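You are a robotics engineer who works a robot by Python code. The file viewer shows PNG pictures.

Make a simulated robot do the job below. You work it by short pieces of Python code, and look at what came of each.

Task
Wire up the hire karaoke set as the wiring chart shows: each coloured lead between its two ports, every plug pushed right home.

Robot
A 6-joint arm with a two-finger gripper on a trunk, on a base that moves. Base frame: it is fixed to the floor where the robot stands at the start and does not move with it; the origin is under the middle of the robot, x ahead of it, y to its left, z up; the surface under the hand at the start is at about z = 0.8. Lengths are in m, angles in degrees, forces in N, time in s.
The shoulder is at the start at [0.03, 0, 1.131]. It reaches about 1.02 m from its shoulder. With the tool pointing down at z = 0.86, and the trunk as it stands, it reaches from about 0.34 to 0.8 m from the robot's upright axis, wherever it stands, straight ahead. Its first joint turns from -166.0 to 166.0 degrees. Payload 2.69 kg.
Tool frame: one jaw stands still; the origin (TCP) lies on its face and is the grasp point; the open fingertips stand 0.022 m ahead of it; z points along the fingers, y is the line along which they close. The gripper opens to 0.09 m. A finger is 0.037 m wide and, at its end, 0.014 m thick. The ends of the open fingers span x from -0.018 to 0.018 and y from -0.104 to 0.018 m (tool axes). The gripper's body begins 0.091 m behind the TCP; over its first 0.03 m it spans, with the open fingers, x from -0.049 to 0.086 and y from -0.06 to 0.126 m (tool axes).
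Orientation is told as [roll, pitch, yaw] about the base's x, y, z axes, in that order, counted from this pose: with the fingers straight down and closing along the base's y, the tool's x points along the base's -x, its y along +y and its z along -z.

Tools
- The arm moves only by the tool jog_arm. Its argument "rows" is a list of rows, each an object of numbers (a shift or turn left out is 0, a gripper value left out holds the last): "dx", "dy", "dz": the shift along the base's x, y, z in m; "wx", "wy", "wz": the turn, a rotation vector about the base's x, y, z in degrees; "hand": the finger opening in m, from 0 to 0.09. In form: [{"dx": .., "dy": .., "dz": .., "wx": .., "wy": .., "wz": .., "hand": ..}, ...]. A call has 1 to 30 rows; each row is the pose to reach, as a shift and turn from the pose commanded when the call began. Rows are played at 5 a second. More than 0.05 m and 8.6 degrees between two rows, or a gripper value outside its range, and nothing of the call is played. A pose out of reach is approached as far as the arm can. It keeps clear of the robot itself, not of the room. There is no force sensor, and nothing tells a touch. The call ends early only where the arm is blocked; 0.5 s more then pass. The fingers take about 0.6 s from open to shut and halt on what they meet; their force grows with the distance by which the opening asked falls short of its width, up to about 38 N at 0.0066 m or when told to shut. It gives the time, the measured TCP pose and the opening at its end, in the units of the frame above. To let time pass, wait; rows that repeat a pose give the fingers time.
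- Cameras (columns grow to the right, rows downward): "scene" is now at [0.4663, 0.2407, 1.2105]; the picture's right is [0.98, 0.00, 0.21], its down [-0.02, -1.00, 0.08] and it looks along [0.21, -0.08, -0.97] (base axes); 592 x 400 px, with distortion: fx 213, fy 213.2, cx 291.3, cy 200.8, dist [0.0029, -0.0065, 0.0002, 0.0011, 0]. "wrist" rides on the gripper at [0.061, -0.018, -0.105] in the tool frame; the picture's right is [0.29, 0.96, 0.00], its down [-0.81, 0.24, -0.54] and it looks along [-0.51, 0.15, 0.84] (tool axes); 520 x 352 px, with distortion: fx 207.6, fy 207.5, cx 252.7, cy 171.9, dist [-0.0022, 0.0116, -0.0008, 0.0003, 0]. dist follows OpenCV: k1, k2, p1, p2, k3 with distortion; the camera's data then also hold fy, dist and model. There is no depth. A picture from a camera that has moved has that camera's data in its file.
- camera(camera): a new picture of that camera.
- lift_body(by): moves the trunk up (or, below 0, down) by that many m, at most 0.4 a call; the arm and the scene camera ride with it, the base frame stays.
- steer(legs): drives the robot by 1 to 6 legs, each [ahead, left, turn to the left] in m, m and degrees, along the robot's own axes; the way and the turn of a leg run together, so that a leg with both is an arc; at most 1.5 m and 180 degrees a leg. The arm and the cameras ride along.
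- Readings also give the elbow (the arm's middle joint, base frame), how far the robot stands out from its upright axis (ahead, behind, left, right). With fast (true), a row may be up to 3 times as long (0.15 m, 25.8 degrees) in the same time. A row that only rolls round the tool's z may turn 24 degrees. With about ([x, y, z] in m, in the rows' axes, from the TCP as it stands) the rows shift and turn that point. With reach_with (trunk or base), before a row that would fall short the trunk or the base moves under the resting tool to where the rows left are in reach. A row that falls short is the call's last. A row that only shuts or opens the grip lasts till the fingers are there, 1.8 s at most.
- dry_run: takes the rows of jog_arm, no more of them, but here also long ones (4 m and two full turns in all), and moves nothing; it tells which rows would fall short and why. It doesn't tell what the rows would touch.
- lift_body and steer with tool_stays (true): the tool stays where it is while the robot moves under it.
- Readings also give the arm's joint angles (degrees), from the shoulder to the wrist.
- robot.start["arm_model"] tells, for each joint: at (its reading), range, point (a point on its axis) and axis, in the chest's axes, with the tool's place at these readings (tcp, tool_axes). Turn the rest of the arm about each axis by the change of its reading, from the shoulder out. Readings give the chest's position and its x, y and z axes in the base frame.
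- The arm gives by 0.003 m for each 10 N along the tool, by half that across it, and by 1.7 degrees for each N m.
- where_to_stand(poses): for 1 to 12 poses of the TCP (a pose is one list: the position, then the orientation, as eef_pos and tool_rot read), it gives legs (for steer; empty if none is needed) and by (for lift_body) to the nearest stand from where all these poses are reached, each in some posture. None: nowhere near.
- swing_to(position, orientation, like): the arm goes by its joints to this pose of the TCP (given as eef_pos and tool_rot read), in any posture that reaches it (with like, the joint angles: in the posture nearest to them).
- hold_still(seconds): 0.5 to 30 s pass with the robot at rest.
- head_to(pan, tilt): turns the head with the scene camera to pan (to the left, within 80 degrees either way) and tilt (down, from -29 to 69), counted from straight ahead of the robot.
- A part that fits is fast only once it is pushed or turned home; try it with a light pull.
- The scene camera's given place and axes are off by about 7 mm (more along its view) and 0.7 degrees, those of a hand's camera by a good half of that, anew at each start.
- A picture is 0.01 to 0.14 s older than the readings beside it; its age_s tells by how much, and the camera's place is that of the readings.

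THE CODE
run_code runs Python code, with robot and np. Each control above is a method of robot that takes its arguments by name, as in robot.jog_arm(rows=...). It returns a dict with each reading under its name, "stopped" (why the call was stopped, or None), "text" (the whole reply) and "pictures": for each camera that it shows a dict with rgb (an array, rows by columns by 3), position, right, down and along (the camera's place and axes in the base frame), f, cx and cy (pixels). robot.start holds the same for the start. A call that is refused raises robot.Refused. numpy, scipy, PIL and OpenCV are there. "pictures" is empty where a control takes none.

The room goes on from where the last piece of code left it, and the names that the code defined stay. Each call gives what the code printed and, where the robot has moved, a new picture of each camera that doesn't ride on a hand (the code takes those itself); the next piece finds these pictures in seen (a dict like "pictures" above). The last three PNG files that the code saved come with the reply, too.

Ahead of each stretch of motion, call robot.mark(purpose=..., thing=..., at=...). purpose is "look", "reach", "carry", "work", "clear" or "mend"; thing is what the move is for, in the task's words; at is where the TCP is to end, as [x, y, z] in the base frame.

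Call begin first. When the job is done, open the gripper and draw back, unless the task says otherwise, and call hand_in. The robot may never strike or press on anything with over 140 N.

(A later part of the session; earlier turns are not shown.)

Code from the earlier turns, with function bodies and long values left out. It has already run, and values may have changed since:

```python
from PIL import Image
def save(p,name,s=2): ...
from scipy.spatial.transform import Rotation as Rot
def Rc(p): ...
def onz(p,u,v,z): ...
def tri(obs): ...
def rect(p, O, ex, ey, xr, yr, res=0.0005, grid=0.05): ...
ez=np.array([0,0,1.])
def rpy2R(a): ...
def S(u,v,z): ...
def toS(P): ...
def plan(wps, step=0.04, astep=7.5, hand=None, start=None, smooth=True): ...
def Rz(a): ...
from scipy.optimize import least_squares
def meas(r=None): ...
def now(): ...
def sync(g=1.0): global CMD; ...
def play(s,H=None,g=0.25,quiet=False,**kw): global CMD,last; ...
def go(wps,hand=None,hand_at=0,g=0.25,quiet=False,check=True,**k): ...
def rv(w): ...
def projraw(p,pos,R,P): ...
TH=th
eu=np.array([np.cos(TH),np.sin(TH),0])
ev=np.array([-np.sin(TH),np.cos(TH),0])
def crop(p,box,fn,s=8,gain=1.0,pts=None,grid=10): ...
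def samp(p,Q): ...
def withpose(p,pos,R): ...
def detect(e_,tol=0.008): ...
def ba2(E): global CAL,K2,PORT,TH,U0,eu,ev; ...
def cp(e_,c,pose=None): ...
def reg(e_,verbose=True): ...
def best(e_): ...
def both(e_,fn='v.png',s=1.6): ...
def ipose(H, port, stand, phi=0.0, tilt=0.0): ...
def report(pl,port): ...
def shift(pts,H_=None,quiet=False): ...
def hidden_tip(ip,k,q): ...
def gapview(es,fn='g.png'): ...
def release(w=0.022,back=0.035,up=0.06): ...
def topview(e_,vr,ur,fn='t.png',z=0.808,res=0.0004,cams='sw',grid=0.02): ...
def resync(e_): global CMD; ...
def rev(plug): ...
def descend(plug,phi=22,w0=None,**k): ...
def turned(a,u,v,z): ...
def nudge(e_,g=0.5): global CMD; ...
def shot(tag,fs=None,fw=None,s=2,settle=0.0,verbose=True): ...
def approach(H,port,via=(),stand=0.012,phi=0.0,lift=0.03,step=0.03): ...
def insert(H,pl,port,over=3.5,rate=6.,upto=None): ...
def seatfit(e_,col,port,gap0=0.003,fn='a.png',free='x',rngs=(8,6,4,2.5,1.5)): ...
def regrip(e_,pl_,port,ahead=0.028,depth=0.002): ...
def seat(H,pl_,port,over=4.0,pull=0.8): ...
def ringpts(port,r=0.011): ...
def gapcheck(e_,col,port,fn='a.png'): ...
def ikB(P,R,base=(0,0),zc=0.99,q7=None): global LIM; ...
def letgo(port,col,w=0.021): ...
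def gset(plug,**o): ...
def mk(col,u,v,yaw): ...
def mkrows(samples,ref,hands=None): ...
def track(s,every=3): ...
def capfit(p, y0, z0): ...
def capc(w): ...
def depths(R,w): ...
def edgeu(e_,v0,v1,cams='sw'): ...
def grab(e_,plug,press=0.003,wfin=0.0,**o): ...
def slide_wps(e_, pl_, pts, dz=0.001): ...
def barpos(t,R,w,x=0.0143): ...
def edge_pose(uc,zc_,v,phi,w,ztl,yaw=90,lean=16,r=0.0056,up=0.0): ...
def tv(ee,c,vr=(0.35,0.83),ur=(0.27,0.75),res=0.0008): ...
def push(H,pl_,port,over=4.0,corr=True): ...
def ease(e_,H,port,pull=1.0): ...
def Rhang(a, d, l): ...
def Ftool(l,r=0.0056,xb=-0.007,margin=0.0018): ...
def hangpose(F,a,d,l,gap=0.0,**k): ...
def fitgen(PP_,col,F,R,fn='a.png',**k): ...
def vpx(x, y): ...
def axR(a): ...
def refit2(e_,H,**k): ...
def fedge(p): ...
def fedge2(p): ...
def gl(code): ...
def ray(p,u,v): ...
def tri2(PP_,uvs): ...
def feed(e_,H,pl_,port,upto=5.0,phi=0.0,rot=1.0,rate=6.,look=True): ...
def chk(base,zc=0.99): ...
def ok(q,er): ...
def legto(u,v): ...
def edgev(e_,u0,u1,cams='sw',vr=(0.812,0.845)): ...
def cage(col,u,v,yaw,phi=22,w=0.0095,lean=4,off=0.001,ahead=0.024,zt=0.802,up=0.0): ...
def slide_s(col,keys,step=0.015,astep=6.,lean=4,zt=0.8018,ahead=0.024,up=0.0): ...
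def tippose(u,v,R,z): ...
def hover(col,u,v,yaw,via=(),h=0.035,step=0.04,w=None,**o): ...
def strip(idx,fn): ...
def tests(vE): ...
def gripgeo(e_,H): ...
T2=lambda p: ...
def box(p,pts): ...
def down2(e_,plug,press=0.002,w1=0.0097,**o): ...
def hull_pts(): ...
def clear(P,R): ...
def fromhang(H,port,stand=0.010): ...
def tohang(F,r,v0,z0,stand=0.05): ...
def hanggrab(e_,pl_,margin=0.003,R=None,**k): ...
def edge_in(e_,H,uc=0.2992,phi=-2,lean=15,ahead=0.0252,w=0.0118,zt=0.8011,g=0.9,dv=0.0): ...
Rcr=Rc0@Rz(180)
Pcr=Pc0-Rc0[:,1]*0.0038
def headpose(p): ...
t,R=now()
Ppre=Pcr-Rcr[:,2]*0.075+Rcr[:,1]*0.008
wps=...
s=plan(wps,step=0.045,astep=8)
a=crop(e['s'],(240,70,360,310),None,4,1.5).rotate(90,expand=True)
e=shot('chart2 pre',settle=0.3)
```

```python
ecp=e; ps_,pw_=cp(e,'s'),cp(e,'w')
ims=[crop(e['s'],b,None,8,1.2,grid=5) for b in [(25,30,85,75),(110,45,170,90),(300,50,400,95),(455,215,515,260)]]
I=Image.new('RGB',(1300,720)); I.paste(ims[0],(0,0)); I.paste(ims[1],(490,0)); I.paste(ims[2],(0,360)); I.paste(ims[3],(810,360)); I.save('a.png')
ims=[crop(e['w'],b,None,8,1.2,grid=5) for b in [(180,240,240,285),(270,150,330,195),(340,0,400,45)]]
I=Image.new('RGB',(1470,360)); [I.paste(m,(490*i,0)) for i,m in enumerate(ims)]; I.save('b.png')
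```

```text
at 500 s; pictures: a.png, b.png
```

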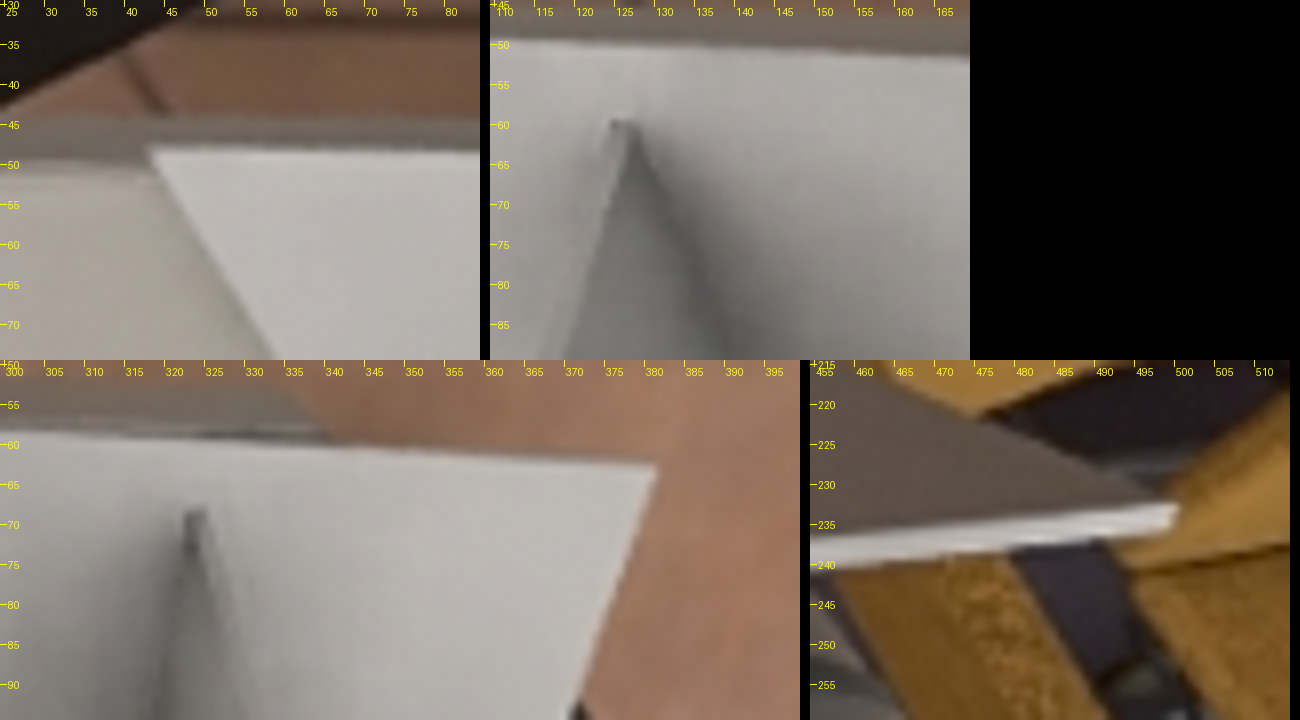

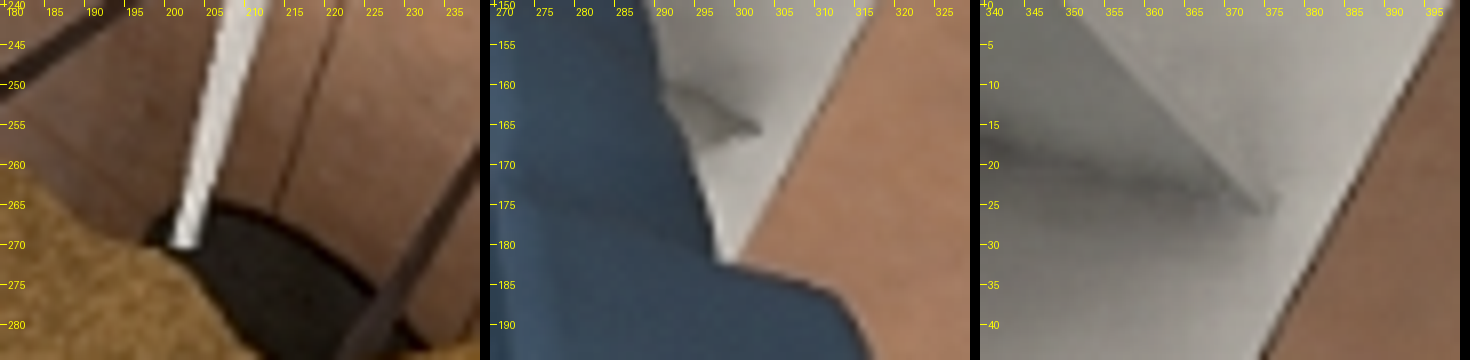

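```python
t,R=best(e)
for nm,a,b in [('top corner',(500,234),(202.4,270.4)),('gus -u',(323.8,68),(303.5,166)),('gus +u',(126,59.5),(376,25))]:
    X,r=tri([(ps_,*a),(pw_,*b)]); print(nm,toS(X).round(4),r,'tool',(R.T@(X-t)).round(4),'in Pcr',(Rcr.T@(X-Pcr)).round(4))
for z in (0.804,0.808):
    print(z,[toS(onz(ps_,*q,z)).round(4) for q in [(42.5,47.6),(381.8,62.6),(126,59.5),(323.8,68),(170,171),(309,168)]])
```

```text
top corner [ 0.2426 -0.5304  1.0753] [0.0, 0.0] tool [-0.2079 -0.0095  0.056 ] in Pcr [-0.2081  0.0008 -0.0204]
gus -u [ 0.3244 -0.5597  0.8155] [0.0004, 0.0004] tool [-0.1227  0.144   0.2663] in Pcr [-0.1237  0.1539  0.1905]
gus +u [ 0.5745 -0.5608  0.8082] [0.0004, 0.0004] tool [0.1275 0.1462 0.2699] in Pcr [0.1264 0.1554 0.1955]
0.804 [array([ 0.6604, -0.5713,  0.804 ]), array([ 0.2337, -0.5657,  0.804 ]), array([ 0.5766, -0.5598,  0.804 ]), array([ 0.3209, -0.5562,  0.804 ]), array([ 0.5854, -0.3767,  0.804 ]), array([ 0.3147, -0.3668,  0.804 ])]
0.808 [array([ 0.6576, -0.5724,  0.808 ]), array([ 0.2361, -0.5669,  0.808 ]), array([ 0.5749, -0.5611,  0.808 ]), array([ 0.3223, -0.5575,  0.808 ]), array([ 0.5835, -0.3802,  0.808 ]), array([ 0.3162, -0.3704,  0.808 ])]
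at 500 s; pictures: none, as the robot has not moved
```

```python
nudge(e,0.5)
Pg=Pcr+Rcr[:,2]*0.02+Rcr[:,1]*0.0028
s=plan([(Pg+Rcr[:,1]*0.004-Rcr[:,2]*0.01,Rcr),(Pg+Rcr[:,1]*0.002,Rcr)],step=0.025); n=len(s)
s+=[(Pg+Rcr[:,1]*0.0005,Rcr),(Pg,Rcr),(Pg,Rcr)]
play(s,[None]*(n-1)+[0.02,0.012,0.008,0.0],g=0)
e=shot('chart2 closed',settle=0.2); both(e,'a.png'); ecl=e
```

```text
t 502.0 uvz [ 0.4494 -0.5116  1.0391] err mm [-1.1  2.4  1.7] aerr 0.32 w 0.0028 q [48.2, 52.4, 0.0, 70.5, 16.5, 82.8, 119.4] zc 1.1999
  reg {'s': [], 'w': []} rms 0.00 d [0. 0. 0.] vs cmd [-1.6  1.9  0.3]
at 502 s; pictures: scene, a.png
```

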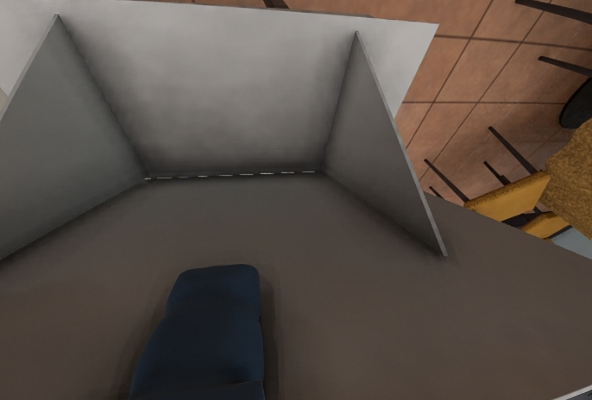

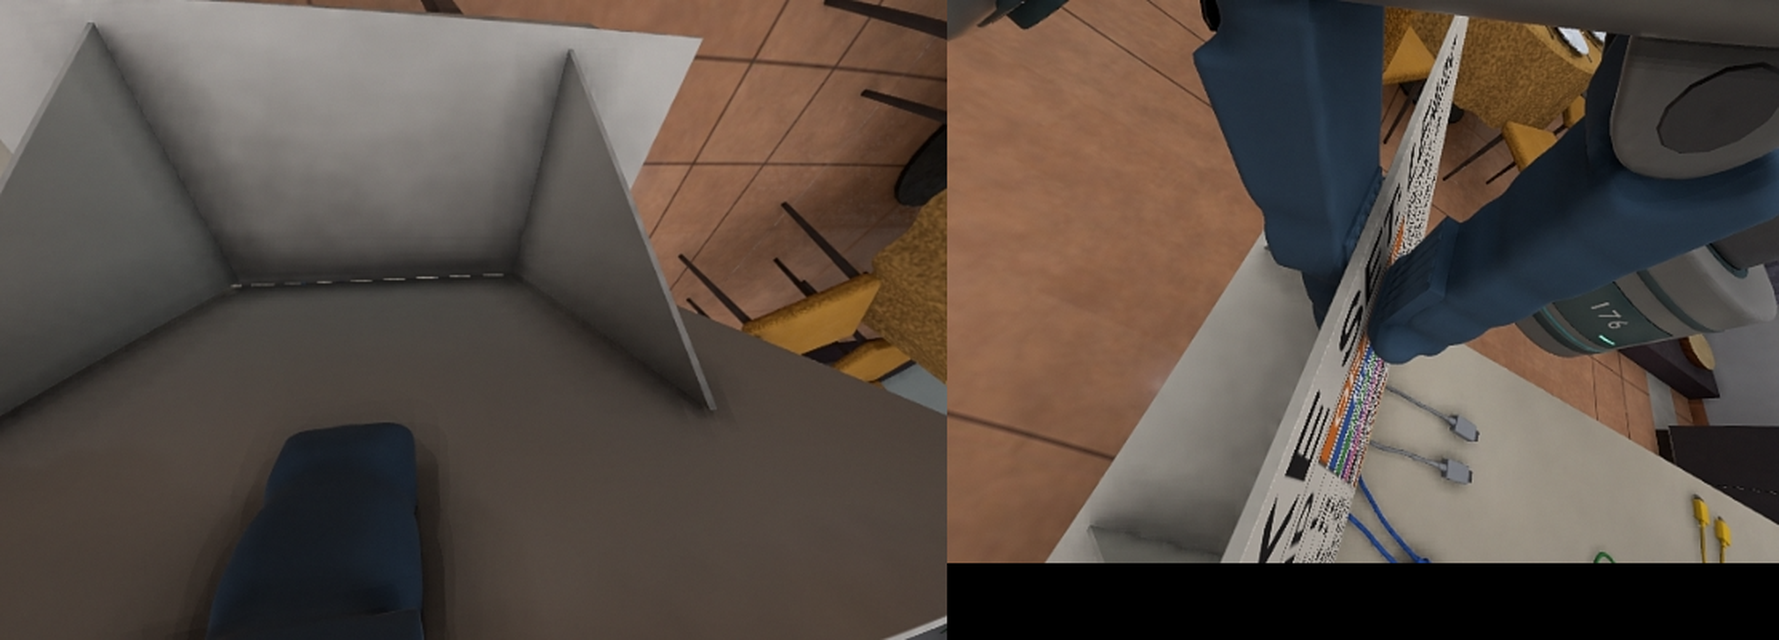

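```python
CH3=best(ecl)
robot.mark(purpose='mend',thing='chart stand as a scoop for the fallen white lead',at=S(0.72,1.0,0.3).tolist())
t,R=now()
play([(t+ez*0.004,R),(t+ez*0.015,R),(t+ez*0.035,R),(t+ez*0.055,R),(t+ez*0.065,R)],g=0.5)
e=shot('chart2 lifted',settle=0.3); both(e,'a.png'); eli=e
d=np.abs(e['s']['rgb'].astype(int)-ecl['s']['rgb']).max(2); Image.fromarray(np.clip(d*4,0,255).astype(np.uint8)).resize((1184,800)).save('b.png')
```

```text
t 503.7 uvz [ 0.4522 -0.5127  1.1047] err mm [1.7 1.4 2.3] aerr 0.20 w 0.0028 q [48.0, 47.9, 0.0, 68.3, 16.2, 88.7, 121.5] zc 1.1999
  reg {'s': [], 'w': []} rms 0.00 d [0. 0. 0.] vs cmd [0.4 0.7 0.2]
at 504 s; pictures: scene, a.png, b.png
```

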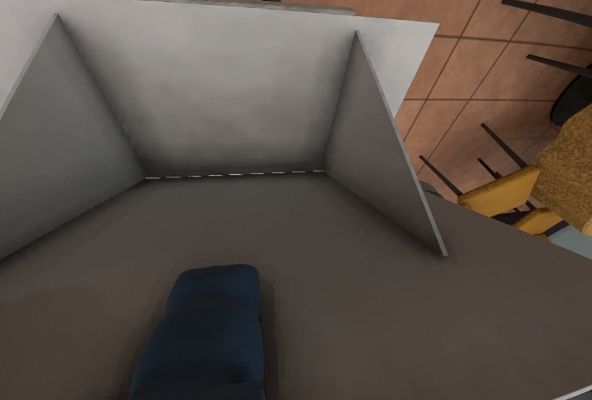

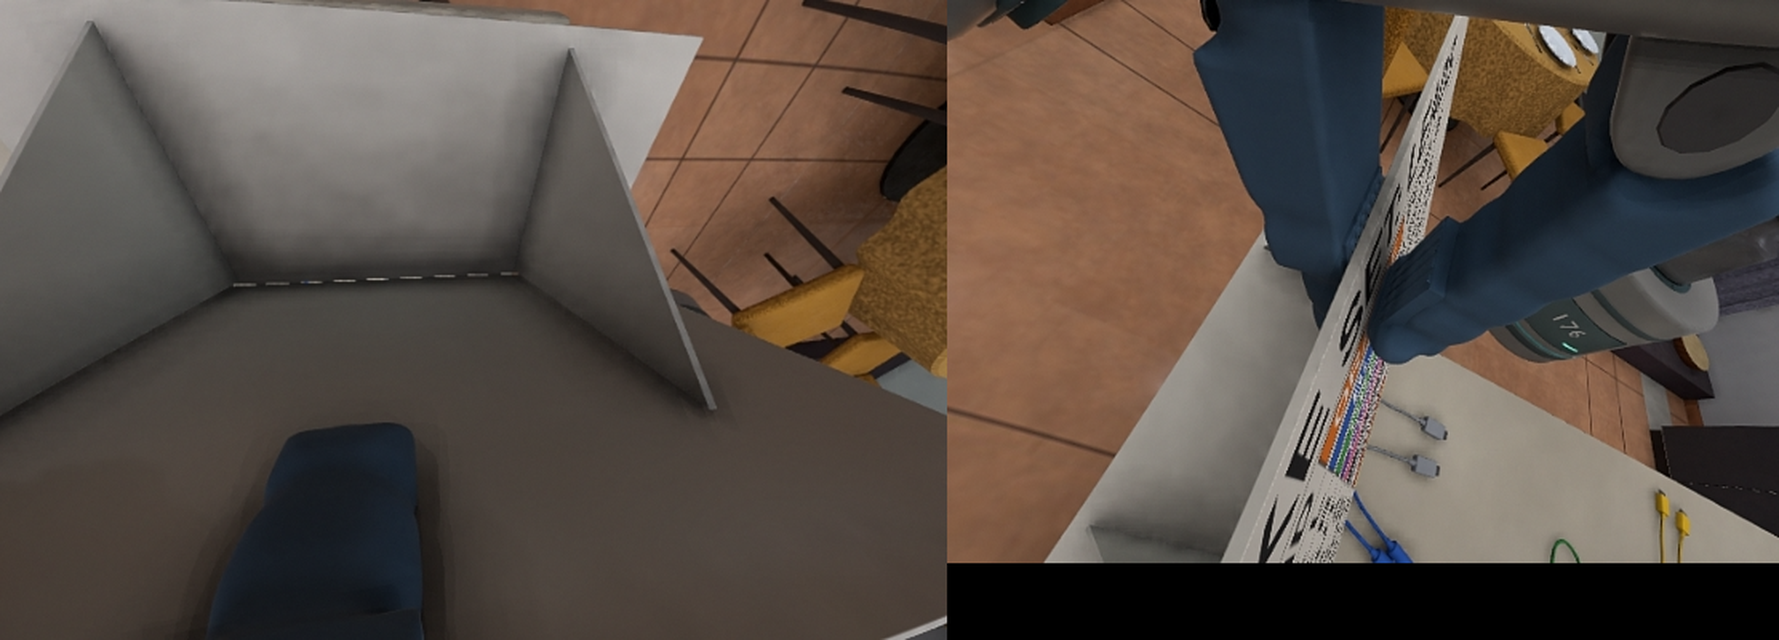

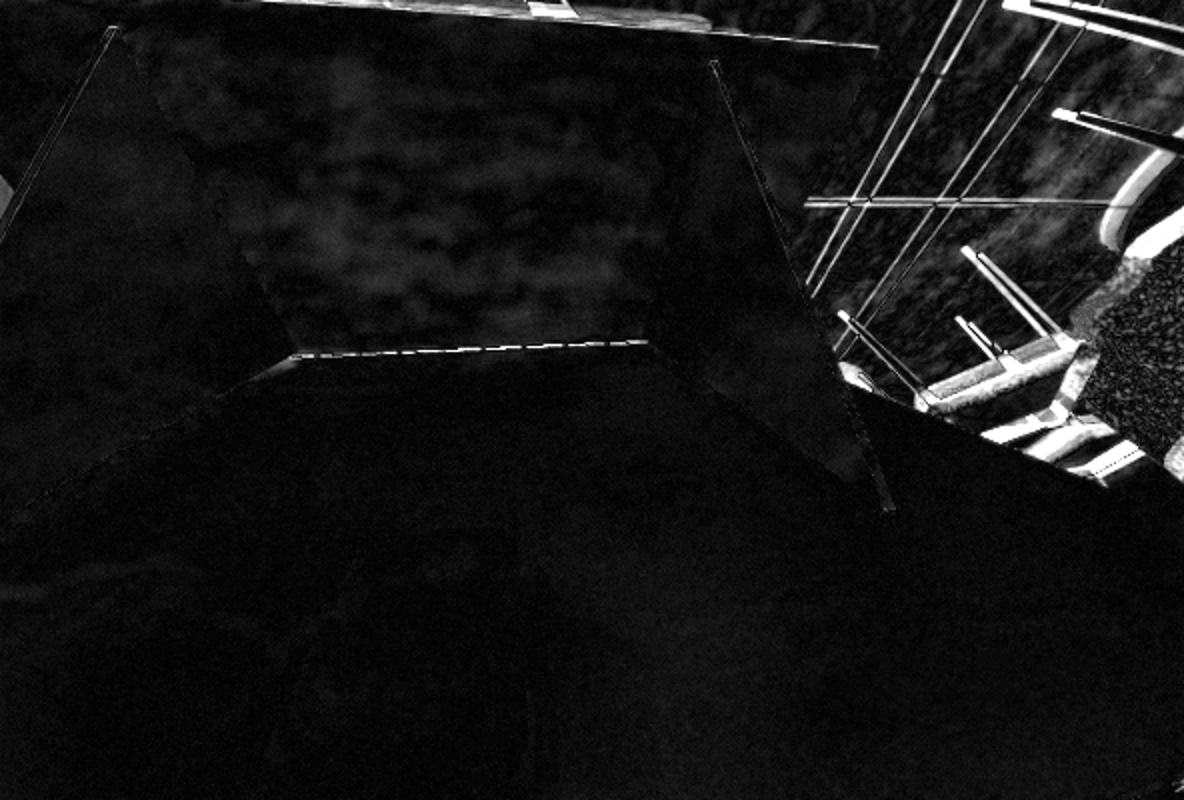

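```python
last=robot.lift_body(by=0.26); sync(1.0); print(last['text'][:200])
last=robot.head_to(pan=20,tilt=-10)
e=shot('chart2 high',verbose=False); both(e,'a.png'); print(headpose(e['s']))
```

```text
clock: 507.4
eef_pos: [0.5085, -0.4581, 1.3626]
tool_rot: [-29.8, -0.6, -173.9]
width: 0.0028
joint angles: [48.0, 48.1, 0.0, 68.2, 16.3, 88.9, 121.5]
elbow: [0.2829, -0.3076, 1.7011]
trunk travel lef
(array([ 0.0309,  0.132 , -0.0757]), array([[-0.94 ,  0.059,  0.337],
       [ 0.   , -0.985,  0.173],
       [ 0.342,  0.163,  0.925]]))
at 509 s; pictures: scene, a.png
```

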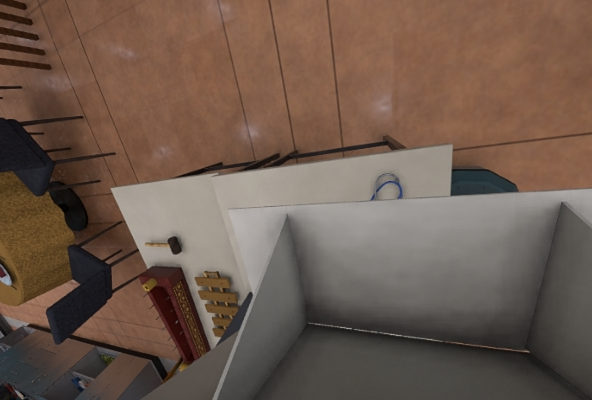

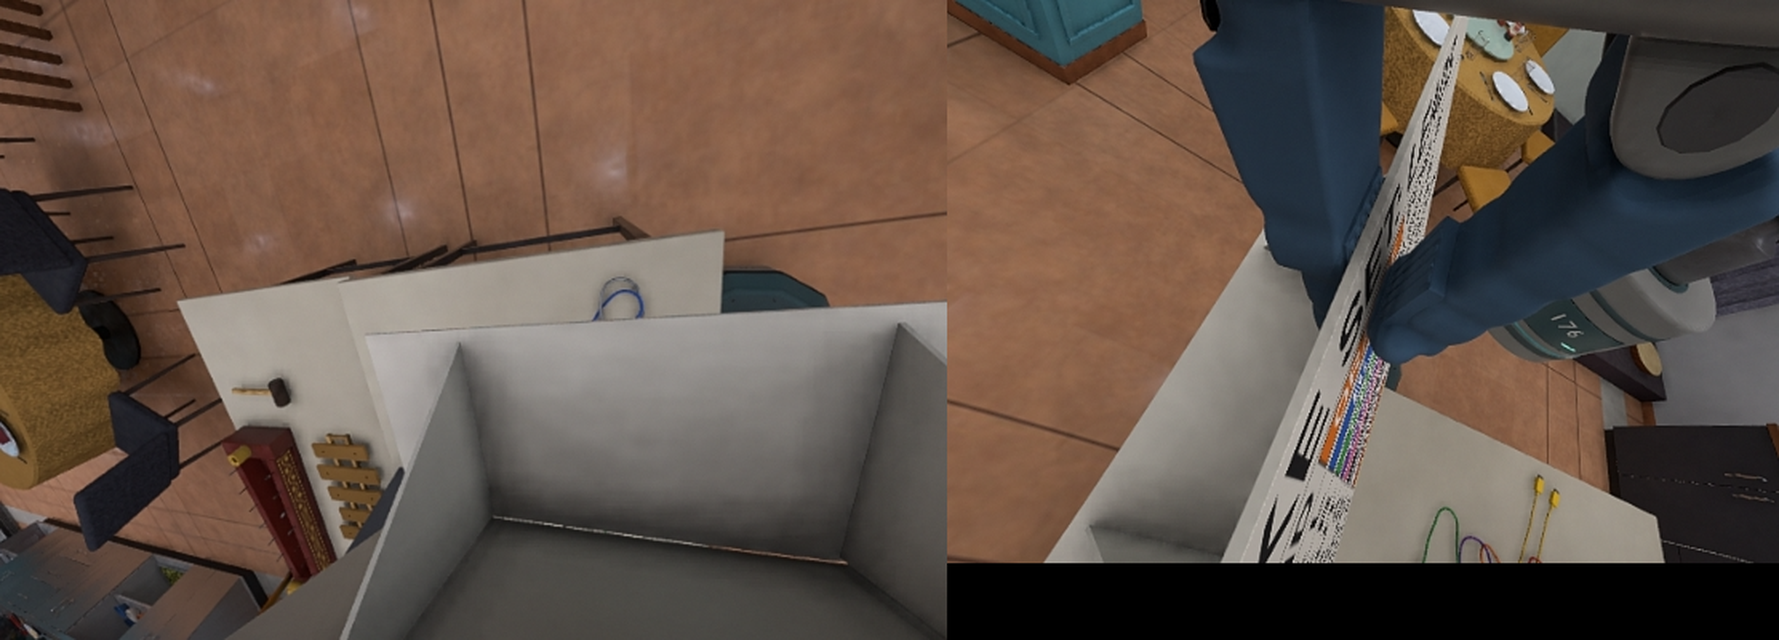

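```python
ehigh=e
last=robot.steer(legs=legto(0.06,0.98)); sync(1.0); print(last['text'])
e=shot('chart2 driven',verbose=False); both(e,'a.png')
```

```text
clock: 514.5
eef_pos: [0.4165, 0.5714, 1.3629]
tool_rot: [-29.7, -0.6, -173.8]
width: 0.0028
joint angles: [48.0, 47.9, 0.0, 68.4, 16.3, 88.8, 121.4]
elbow: [0.1915, 0.7218, 1.7066]
trunk travel left (down, up): [-0.53, 0.01]
robot x, y, heading: [-0.0547, 0.9706, -0.7]
stands out: [0.567, 0.27, 0.27, 0.579]
chest position: [-0.0504, 0.9652, 1.4606]
chest axes: [[1.0, -0.0088, -0.0029], [0.0088, 1.0, 0.0025], [0.0029, -0.0025, 1.0]]
head pan, tilt: [20.0, -10.0]
at 514 s; pictures: scene, a.png
```

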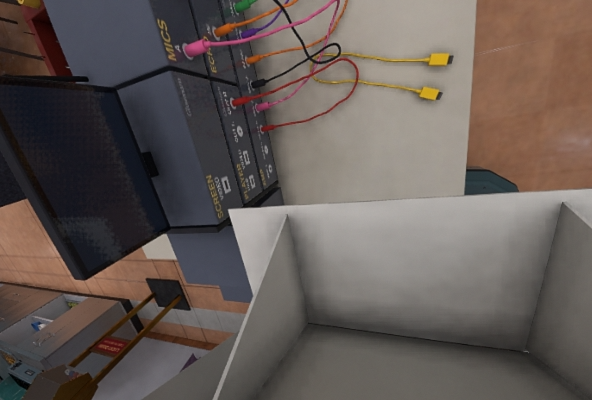

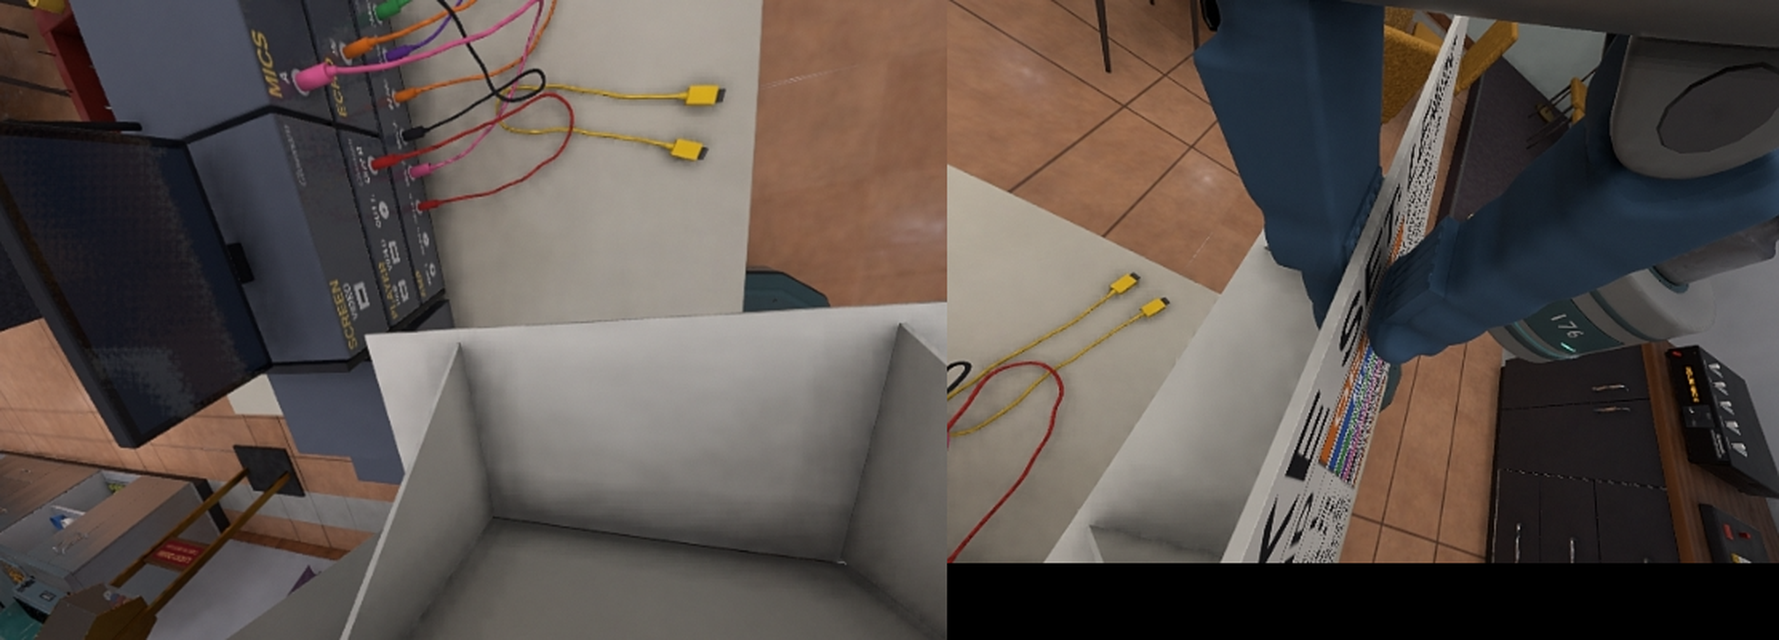

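```python
edr=e
def sheet(items,fn,s=8,half=15,gain=1.2,cols=5):
    n=len(items); w=2*half*s; I=Image.new('RGB',((w+6)*min(n,cols),(w+6)*((n+cols-1)//cols)))
    for i,(p,x,y) in enumerate(items): I.paste(crop(p,(x-half,y-half,x+half,y+half),None,s,gain,grid=5),((w+6)*(i%cols),(w+6)*(i//cols)))
    I.save(fn)
sheet([(eli['s'],437,23),(eli['s'],57,15),(eli['s'],356,30),(eli['s'],446,255),(eli['w'],430,22),(eli['w'],195,340),(edr['s'],229,209),(edr['s'],287,214),(edr['s'],562,202),(ecp['s'],77,227),(ecp['s'],363,207),(eli['w'],319,198),(eli['s'],146,177),(eli['s'],326,171),(eli['w'],445,15)],'a.png',s=10)
```

```text
at 514 s; pictures: a.png
```

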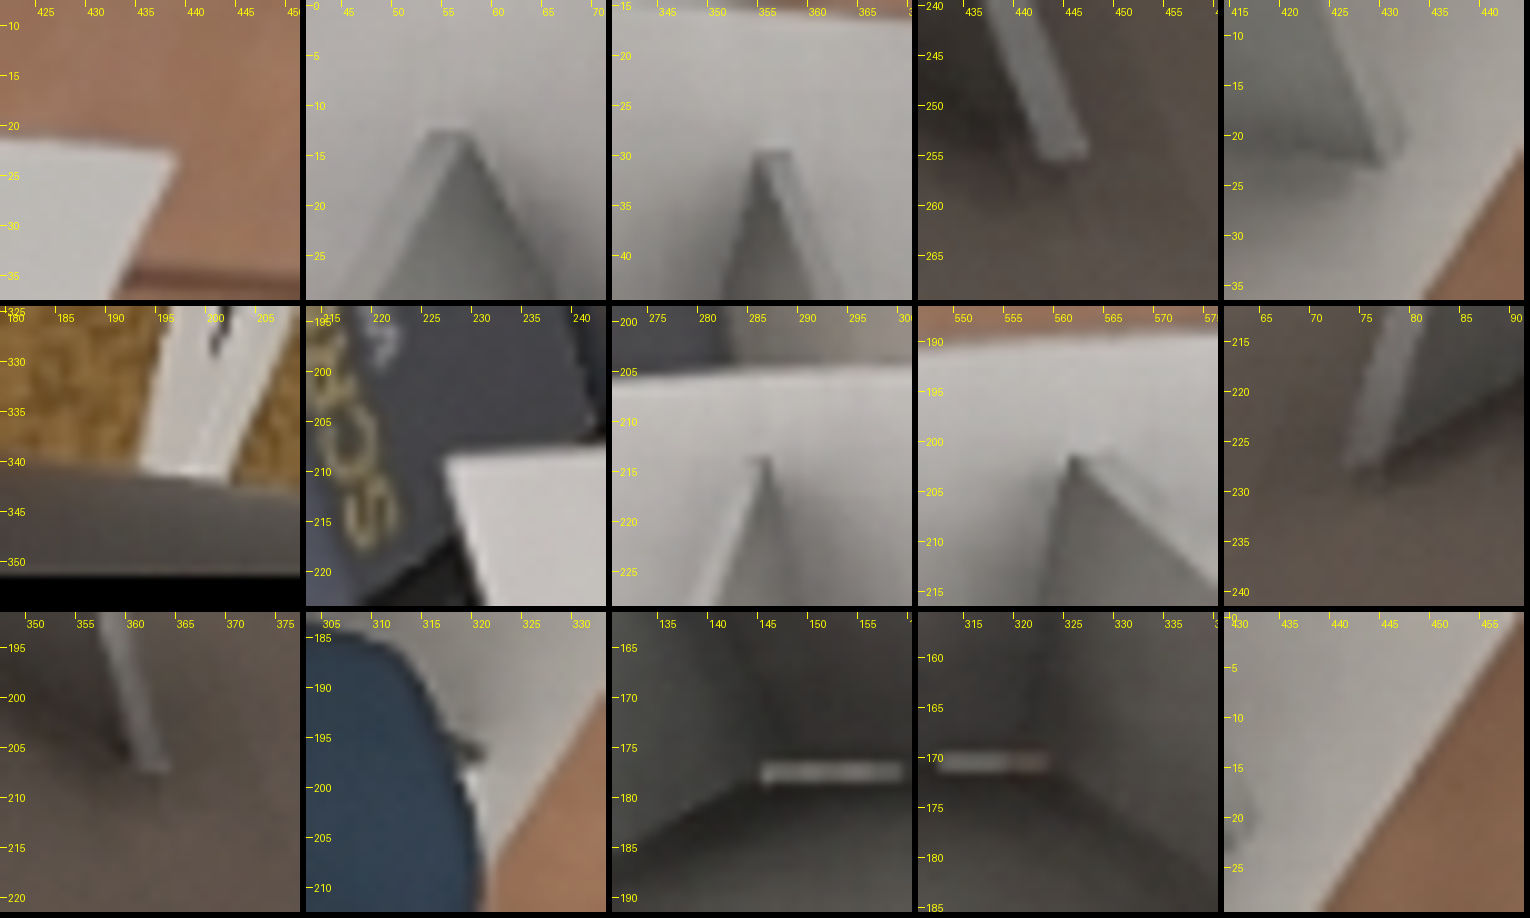

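```python
def toolcam(e_,c):
    t,R=best(e_); p=cp(e_,c); return withpose(p,R.T@(p['position']-t),R.T@Rc(p))
def cmodel(m):
    W,g,d,e_,h,D,f,H=m
    return dict(CP=(0,W/2,0),CM=(0,-W/2,0),GP=(-d,g,0),GM=(-d,-g,0),TP=(-e_,g,h),TM=(-e_,-g,h),JP=(-D,g,0),JM=(-D,-g,0),TC=(-f,-W/2,H))
m0=np.array([0.42,0.123,0.011,0.07,0.2,0.19,0.04,0.262])
RC0=np.array([[0,0.866,-0.5],[1,0,0],[0,-0.5,-0.866]]).T  # columns n,a,up in tool
print(np.linalg.det(RC0))
oC0=np.array([0,0.165,0.172])
cs=[toolcam(ecp,'s'),toolcam(ecp,'w'),toolcam(eli,'s'),toolcam(eli,'w'),toolcam(edr,'s')]
OB=[dict(CP=(42.5,47.6),CM=(381.8,62.6),GP=(127.5,59.5),GM=(322.5,68.2),TP=(77.5,228.5),TM=(361,207.5),JP=(170,171),JM=(309,168),TC=(500,234)),
    dict(GP=(375,26.3),GM=(303.5,166),TC=(202.4,270.4)),
    dict(CM=(438.4,22.7),GP=(57.3,12.6),GM=(354.5,29.6),TM=(442.5,255.5),JP=(145.3,177.3),JM=(323.5,170.5)),
    dict(GP=(430.3,23.2),GM=(321.3,196.5)),
    dict(CP=(227.4,208.6),GP=(286.3,213.5),GM=(561.5,201.4))]
def fch(x):
    m=m0+x[:8]*1e-3; M=cmodel(m); r=[]
    for i,(c,o) in enumerate(zip(cs,OB)):
        k=8 if i<2 else 14; oc=oC0+x[k:k+3]*1e-3+(np.array([0,-0.008,0.095]) if i<2 else 0); Rm=rv(x[k+3:k+6]*1e-3)@RC0
        pos=c['position']; Rr=Rc(c)
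        if i==4: pos=pos+x[20:23]*1e-3; Rr=rv(x[23:26]*1e-3)@Rr
        r.append((projraw(c,pos,Rr,oc+np.array([M[k_] for k_ in o])@Rm.T)-np.array(list(o.values()))).ravel()/0.3)
    r+=[x[20:23]/3,x[23:26]/8,x[:8]/20]
    return np.concatenate(r)
so=least_squares(fch,np.zeros(26),loss='soft_l1',f_scale=2); x=so.x
mC=m0+x[:8]*1e-3; oC=oC0+x[14:17]*1e-3; RC=rv(x[17:20]*1e-3)@RC0
print('dims',mC.round(4),'oC',oC.round(4),'rot deg',np.degrees(x[17:20]*1e-3).round(2),'cam',x[20:26].round(1)); print((so.fun[:46]*0.3).round(1))
t,R=best(ecp); print('pre lip',toS(t+R@(oC0+x[8:11]*1e-3+[0,-0.008,0.095])),'up',toS((R@rv(x[11:14]*1e-3)@RC0)[:,2]))
t,R=best(ecl); print('closed lip',toS(t+R@oC),'up',toS((R@RC)[:,2]))
SC20=(cs[4]['position']+x[20:23]*1e-3,rv(x[23:26]*1e-3)@Rc(cs[4]))
```

```text
0.999956
dims [0.4183 0.1241 0.0104 0.0861 0.1986 0.1784 0.061  0.2577] oC [0.0027 0.166  0.1661] rot deg [ 4.33 -0.01 -0.05] cam [-1.6 -0.6  1.2  0.6  4.9 -1.9]
[ 0.   0.  -0.1  0.1 -0.2  0.4  0.8  0.1  0.  -0.8  0.6  0.9  0.9  0.4 -1.3 -1.1 -0.   0.1  0.9 -0.2  0.2 -0.7  0.2  0.   0.1 -0.1  0.8  0.3  0.4  0.  -0.1
  0.  -0.9  0.5 -0.2 -0.3  0.6  0.1  0.6 -0.2 -0.2  0.1  0.2 -0.1 -0.   0. ]
pre lip [ 0.4486 -0.5704  0.8106] up [ 0.0126 -0.09    0.9958]
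closed lip [ 0.4488 -0.5725  0.8107] up [ 0.0087 -0.077   0.997 ]
at 514 s; pictures: none, as the robot has not moved
```

```python
def edgepts(p,a,b,n=20,rng=4,f0=0.08,f1=0.92):
    a=np.array(a,float);b=np.array(b,float);d=(b-a)/np.linalg.norm(b-a);nn=np.array([-d[1],d[0]]);ts=np.arange(-rng,rng+.01,.2);out=[]
    for f_ in np.linspace(f0,f1,n):
        q=a+(b-a)*f_; Q=q+ts[:,None]*nn; g=sum(np.linalg.norm(samp(p,Q+nn*.6+d*k)-samp(p,Q-nn*.6+d*k),axis=1) for k in (-1,0,1)); m=g.argmax(); w=np.maximum(g-.6*g[m],0)*(abs(ts-ts[m])<1.3); out.append(q+nn*(w@ts)/w.sum())
    return np.array(out)
def lineN(c,pts):
    D=np.array([ray(c,*q)[1] for q in pts]); u,s_,vt=np.linalg.svd(D); return vt[2],(D@vt[2]*213).std()
n1,r1=lineN(cs[0],edgepts(cs[0],(42.5,47.6),(100,137))); n2,r2=lineN(cs[0],edgepts(cs[0],(381.8,62.6),(351,152)))
nn=np.cross(n1,n2); nn/=np.linalg.norm(nn); nn*=np.sign(nn[1]); print('pre n in tool',nn.round(4),np.degrees(np.arctan2(-nn[2],nn[1])),r1,r2,'world',toS(best(ecp)[1]@nn))
c4=withpose(cs[4],*SC20)
n1,r1=lineN(c4,edgepts(c4,(227.4,208.6),(254,293))); n2,r2=lineN(cs[2],edgepts(cs[2],(438.4,22.7),(395,120)))
nn=np.cross(n1,n2); nn/=np.linalg.norm(nn); nn*=np.sign(nn[1]); print('held n in tool',nn.round(4),np.degrees(np.arctan2(-nn[2],nn[1])),r1,r2)
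```

```text
pre n in tool [-0.0061  0.8748 -0.4844] 28.972896883347282 0.023090530705831332 0.05062148923941404 world [-0.0099 -0.9999 -0.0132]
held n in tool [-0.0003  0.8654 -0.5011] 30.075393305926564 0.05020533258978234 0.04775864198606061
at 514 s; pictures: none, as the robot has not moved
```

```python
RC=RC0.copy(); u_,s_,vt_=np.linalg.svd(RC); RC=u_@vt_
WC=0.4183; TC_=0.003
TIP=oC+RC@np.array([0,WC/2,-TC_])
def Rch(az,al=0,rho=0):
    return Rz(az+np.degrees(TH))@Rot.from_euler('y',-al,degrees=True).as_matrix()@Rot.from_euler('x',rho,degrees=True).as_matrix()
def cpose(u,v,z,az,al=0,rho=0):
    R=Rch(az,al,rho)@RC.T; return S(u,v,z)-R@TIP,R
CPTS=np.array([(0,WC/2,-TC_),(0,-WC/2,-TC_),(-0.195,-WC/2,-TC_),(-0.195,WC/2,-TC_),(-0.041,WC/2,0.259),(-0.041,-WC/2,0.259)])
def cworld(P,R): return toS(P+(oC+CPTS@RC.T)@R.T)
def cstate(P,R):
    M=Rz(-np.degrees(TH))@R@RC; a=Rot.from_matrix(M).as_euler('ZYX',degrees=True); return toS(P+R@TIP).round(4),np.array([a[0],-a[1],a[2]]).round(1)
print(cstate(*now()))
keys=[(0.61,0.86,0,135,-3,-3),(0.53,0.87,0,135,-3,-3),(0.49,0.99,0,135,-3,-3),(0.49,0.99,0.07,135,15,3),(0.49,0.99,0.16,135,30,10),(0.49,0.99,0.3,135,35,25)]
for b in [(0.06,0.98),(0.14,1.03),(0.18,1.1),(0.95,1.58),(0.75,1.6),(1.1,1.45)]:
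    print(b)
    for k in keys:
        P,R=cpose(*k); print('  ',ikB(P,R,base=b,zc=0.931),'dbase %.2f'%np.linalg.norm(cworld(P,R)[:,:2]-b,axis=1).min())
```

```text
(array([0.6885, 0.4561, 1.1312]), array([-90.4,   0.3,  -0.6]))
(0.06, 0.98)
   (array([ -14.,  115.,    0.,   30.,  114.,  -26., -159.]), np.float64(0.0)) dbase 0.56
   (array([ -16.,  105.,    0.,   60.,   75.,  -26., -113.]), np.float64(0.0)) dbase 0.48
   (array([-30., 104.,   0.,  61., -92.,  29.,  68.]), np.float64(0.0)) dbase 0.43
   (array([-20., 106.,   0.,  41., -28.,  31.,  -9.]), np.float64(0.0)) dbase 0.43
   (array([-16., 115.,   0.,  12.,  -6.,  53., -38.]), np.float64(0.147)) dbase 0.43
   (array([-21., 109.,   0.,  12.,  -9.,  65., -41.]), np.float64(0.275)) dbase 0.43
(0.14, 1.03)
   (array([  -9.,  104.,    0.,   62.,   65.,  -24., -109.]), np.float64(0.0)) dbase 0.50
   (array([ -11.,  101.,    0.,   78., -134.,   32.,   94.]), np.float64(0.0)) dbase 0.42
   (array([ -28.,  101.,    0.,   80., -120.,   34.,   97.]), np.float64(0.0)) dbase 0.35
   (array([-17.,  97.,   0.,  69., -61.,  16.,  23.]), np.float64(0.0)) dbase 0.35
   (array([-12., 100.,   0.,  48.,  -9.,  39., -37.]), np.float64(0.0)) dbase 0.35
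   (array([-18., 102.,   0.,  31., -10.,  67., -41.]), np.float64(0.0)) dbase 0.35
(0.18, 1.1)
   (array([ -1., 102.,   0.,  70.,  43., -27., -94.]), np.float64(0.0)) dbase 0.49
   (array([ -2., 101.,   0.,  85.,  31., -38., -80.]), np.float64(0.0)) dbase 0.42
   (array([ -20.,  101.,    0.,   89., -136.,   40.,  108.]), np.float64(0.0)) dbase 0.33
   (array([ -9.,  94.,   0.,  79., -98.,  13.,  53.]), np.float64(0.0)) dbase 0.33
   (array([ -6.,  95.,   0.,  62., -13.,  29., -39.]), np.float64(0.0)) dbase 0.33
   (array([-13.,  92.,   0.,  55., -14.,  52., -41.]), np.float64(0.0)) dbase 0.33
(0.95, 1.58)
   (array([113., 115.,   0.,  29.,  53.,  42., 154.]), np.float64(0.0)) dbase 0.43
   (array([119., 118.,   0.,  21.,  47.,  44., 156.]), np.float64(0.098)) dbase 0.43
   (array([130., 109.,   0.,  44.,  52.,  44., 136.]), np.float64(0.0)) dbase 0.34
   (array([116.,  97.,   0.,  67.,  54.,  17., 139.]), np.float64(0.0)) dbase 0.34
   (array([ 104.,   91.,    0.,   77.,  -39.,    5., -122.]), np.float64(0.0)) dbase 0.34
   (array([102.,  80.,   0., 102.,  31., -24., 163.]), np.float64(0.0)) dbase 0.30
(0.75, 1.6)
   (array([ 93., 107.,   0.,  51.,  83.,  28., 138.]), np.float64(0.0)) dbase 0.47
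   (array([102., 108.,   0.,  48.,  73.,  32., 141.]), np.float64(0.0)) dbase 0.44
   (array([111., 102.,   0.,  72.,  94.,  32., 106.]), np.float64(0.0)) dbase 0.32
   (array([ 94.,  94.,   0.,  79., 110.,  11., 104.]), np.float64(0.0)) dbase 0.31
   (array([ 82.,  90.,   0.,  80., -60.,   7., -79.]), np.float64(0.0)) dbase 0.29
   (array([  75.,   81.,    0.,  101., -123.,   23.,  -16.]), np.float64(0.0)) dbase 0.28
(1.1, 1.45)
   (array([132., 113.,   0.,  34.,  46.,  49., 142.]), np.float64(0.0)) dbase 0.35
   (array([136., 118.,   0.,  20.,  40.,  50., 146.]), np.float64(0.136)) dbase 0.40
   (array([148., 118.,   0.,  21.,  35.,  58., 138.]), np.float64(0.046)) dbase 0.35
   (array([137.,  97.,   0.,  65.,  43.,  22., 130.]), np.float64(0.0)) dbase 0.33
   (array([127.,  89.,   0.,  83.,  -1.,  -2., 178.]), np.float64(0.0)) dbase 0.30
   (array([129.,  80.,   0., 107.,   5., -29., 161.]), np.float64(0.0)) dbase 0.27
at 514 s; pictures: none, as the robot has not moved
```

```python
def cwp(uv,z,az):  # waypoint by TCP position
    return S(uv[0],uv[1],z),Rch(az)@RC.T
Pe,Re=cpose(0.53,1.10,1.03,135)
wps=[cwp((0.52,0.72),1.365,-20),cwp((0.58,0.95),1.35,55),(Pe,Re)]
s=plan(wps,step=0.045,astep=7.5); print(len(s)); track(s,4)
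for p,R in s[::3]:
    C=cworld(p,R); print(toS(p).round(2),'umax %.2f vmin %.2f zmin %.2f'%(C[:,0].max(),C[:,1].min(),C[:,2].min()),'trunk %.2f'%np.linalg.norm(C[:,:2]-[0.06,0.98],axis=1).min())
```

```text
32
0 [0.482 0.531 1.363] [ 46.  48.   0.  69.  15.  89. 119.] 0.0
4 [0.499 0.615 1.364] [ 36.  44.   0.  77.   7.  89. 102.] 0.0
8 [0.516 0.699 1.365] [24. 39.  0. 85. -2. 86. 87.] 0.0
12 [0.538 0.787 1.361] [ 9. 36.  0. 91. -9. 81. 75.] 0.0
16 [0.561 0.877 1.355] [ -5.  35.   0.  96. -17.  76.  64.] 0.0
20 [0.59  0.968 1.344] [-18.  35.   0.  97. -24.  70.  53.] 0.0
24 [0.643 1.063 1.31 ] [-29.  41.   0.  92. -32.  63.  40.] 0.0
28 [0.695 1.157 1.277] [-36.  47.   0.  86. -39.  54.  24.] 0.0
31 [0.723 1.207 1.26 ] [-38.  51.   0.  82. -41.  48.  14.] 0.0
[0.48 0.53 1.36] umax 0.69 vmin 0.46 zmin 1.13 trunk 0.39
[0.49 0.59 1.36] umax 0.71 vmin 0.45 zmin 1.13 trunk 0.40
[0.51 0.66 1.36] umax 0.69 vmin 0.46 zmin 1.13 trunk 0.44
[0.52 0.72 1.36] umax 0.65 vmin 0.51 zmin 1.13 trunk 0.41
[0.54 0.79 1.36] umax 0.60 vmin 0.58 zmin 1.13 trunk 0.34
[0.56 0.85 1.36] umax 0.69 vmin 0.61 zmin 1.13 trunk 0.29
[0.57 0.92 1.35] umax 0.76 vmin 0.68 zmin 1.12 trunk 0.27
[0.6  0.99 1.34] umax 0.82 vmin 0.79 zmin 1.11 trunk 0.30
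[0.64 1.06 1.31] umax 0.85 vmin 0.93 zmin 1.08 trunk 0.37
[0.68 1.13 1.29] umax 0.92 vmin 0.93 zmin 1.06 trunk 0.42
[0.72 1.2  1.26] umax 0.96 vmin 0.96 zmin 1.03 trunk 0.48
at 514 s; pictures: none, as the robot has not moved
```

```python
wps=[cwp((0.53,0.72),1.365,-20),cwp((0.61,0.95),1.35,55),(Pe,Re)]
go(wps,step=0.047,astep=8,g=0.5)
e=shot('chart2 out',verbose=False); both(e,'a.png'); eo1=e; print(cworld(*meas()).round(3))
```

```text
t 521.1 uvz [0.7216 1.2092 1.2623] err mm [-1.1  2.3  2.4] aerr 0.39 w 0.0028 q [-38.0, 49.4, 0.0, 83.0, -40.8, 47.7, 14.4] zc 1.4615
[[0.527 1.103 1.033]
 [0.825 1.397 1.032]
 [0.962 1.259 1.031]
 [0.665 0.964 1.033]
 [0.557 1.074 1.295]
 [0.855 1.368 1.294]]
at 521 s; pictures: scene, a.png
```

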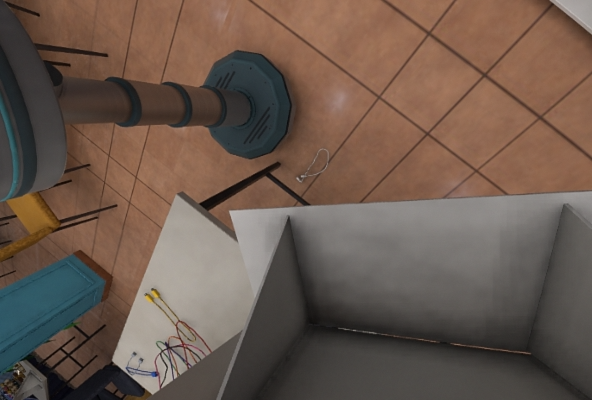

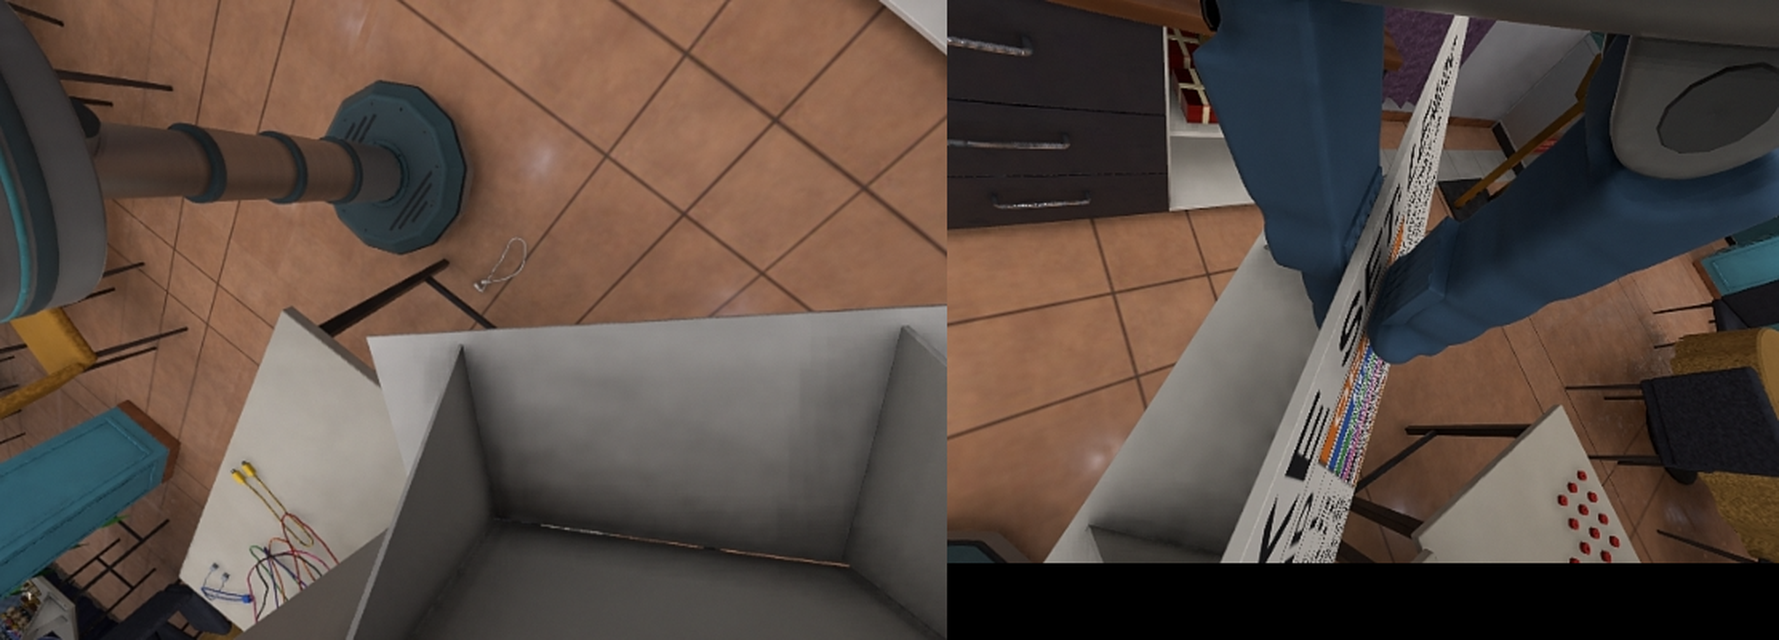

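```python
pw=cp(e,'w')
def wq(x,y): return (519-(x/1.6-592),351-y/1.6)
print([toS(onz(pw,*wq(*q),0.8)).round(3) for q in [(1562,406),(1420,538),(1425,560)]])
def scam(e_):
    t,R=best(e_); return withpose(e_['s'],t+R@SC20[0],R@SC20[1])
ps=scam(e)
print('table corner',toS(onz(ps,181,193,0.8)),'foot',toS(onz(ps,278,165,0.0)),'stretcher',toS(onz(ps,268,174,0.2)),toS(onz(ps,306,204,0.2)))
rect(ps,[0,0,0.002],ev,eu,(0.6,1.3),(0.2,0.9),0.001,0.1).save('a.png')
```

```text
[array([1.455, 0.861, 0.8  ]), array([0.939, 0.864, 0.8  ]), array([0.932, 0.833, 0.8  ])]
table corner [0.3098 0.8427 0.8   ] foot [0.3516 0.7691 0.    ] stretcher [0.3705 0.7727 0.2   ] [0.6401 0.7708 0.2   ]
at 521 s; pictures: a.png
```

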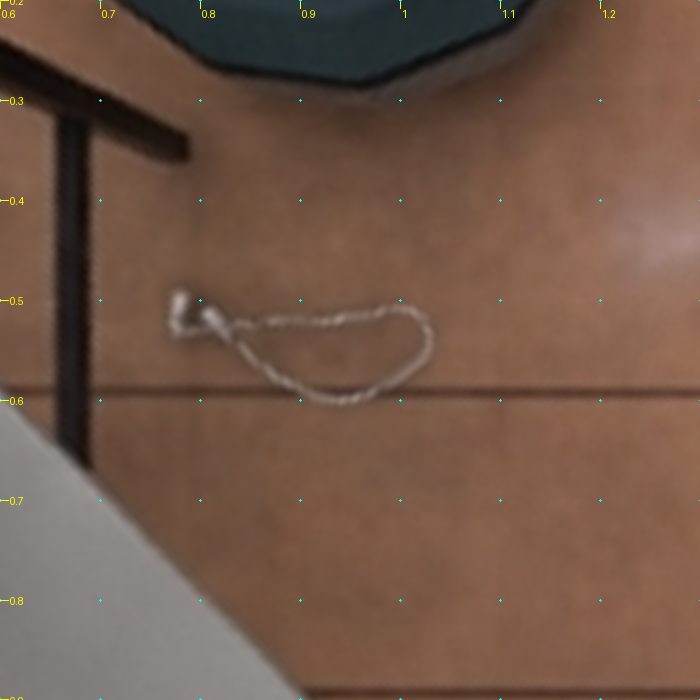

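```python
last=robot.lift_body(by=-0.4); sync(1.0); print(last['trunk travel left (down, up)'])
last=robot.lift_body(by=float(last['trunk travel left (down, up)'][0])+0.002); sync(1.0); print(last['text'])
e=shot('chart2 low',verbose=False); both(e,'a.png'); eo2=e
rect(scam(e),[0,0,0.002],ev,eu,(0.7,1.1),(0.35,0.75),0.0005,0.05).save('b.png')
```

```text
[-0.13, 0.41]
clock: 528.6
eef_pos: [0.5761, 1.2828, 0.7351]
tool_rot: [-30.0, 0.4, 51.7]
width: 0.0028
joint angles: [-38.0, 49.4, 0.0, 83.0, -41.1, 47.7, 14.0]
elbow: [0.2384, 1.1715, 1.1692]
trunk travel left (down, up): [-0.002, 0.538]
robot x, y, heading: [-0.0547, 0.9705, -0.7]
stands out: [0.655, 0.27, 0.453, 0.27]
chest position: [-0.0522, 0.9707, 0.9338]
chest axes: [[1.0, -0.0089, -0.0034], [0.0089, 1.0, -0.0021], [0.0034, 0.0021, 1.0]]
head pan, tilt: [20.0, -10.0]
at 529 s; pictures: scene, a.png, b.png
```

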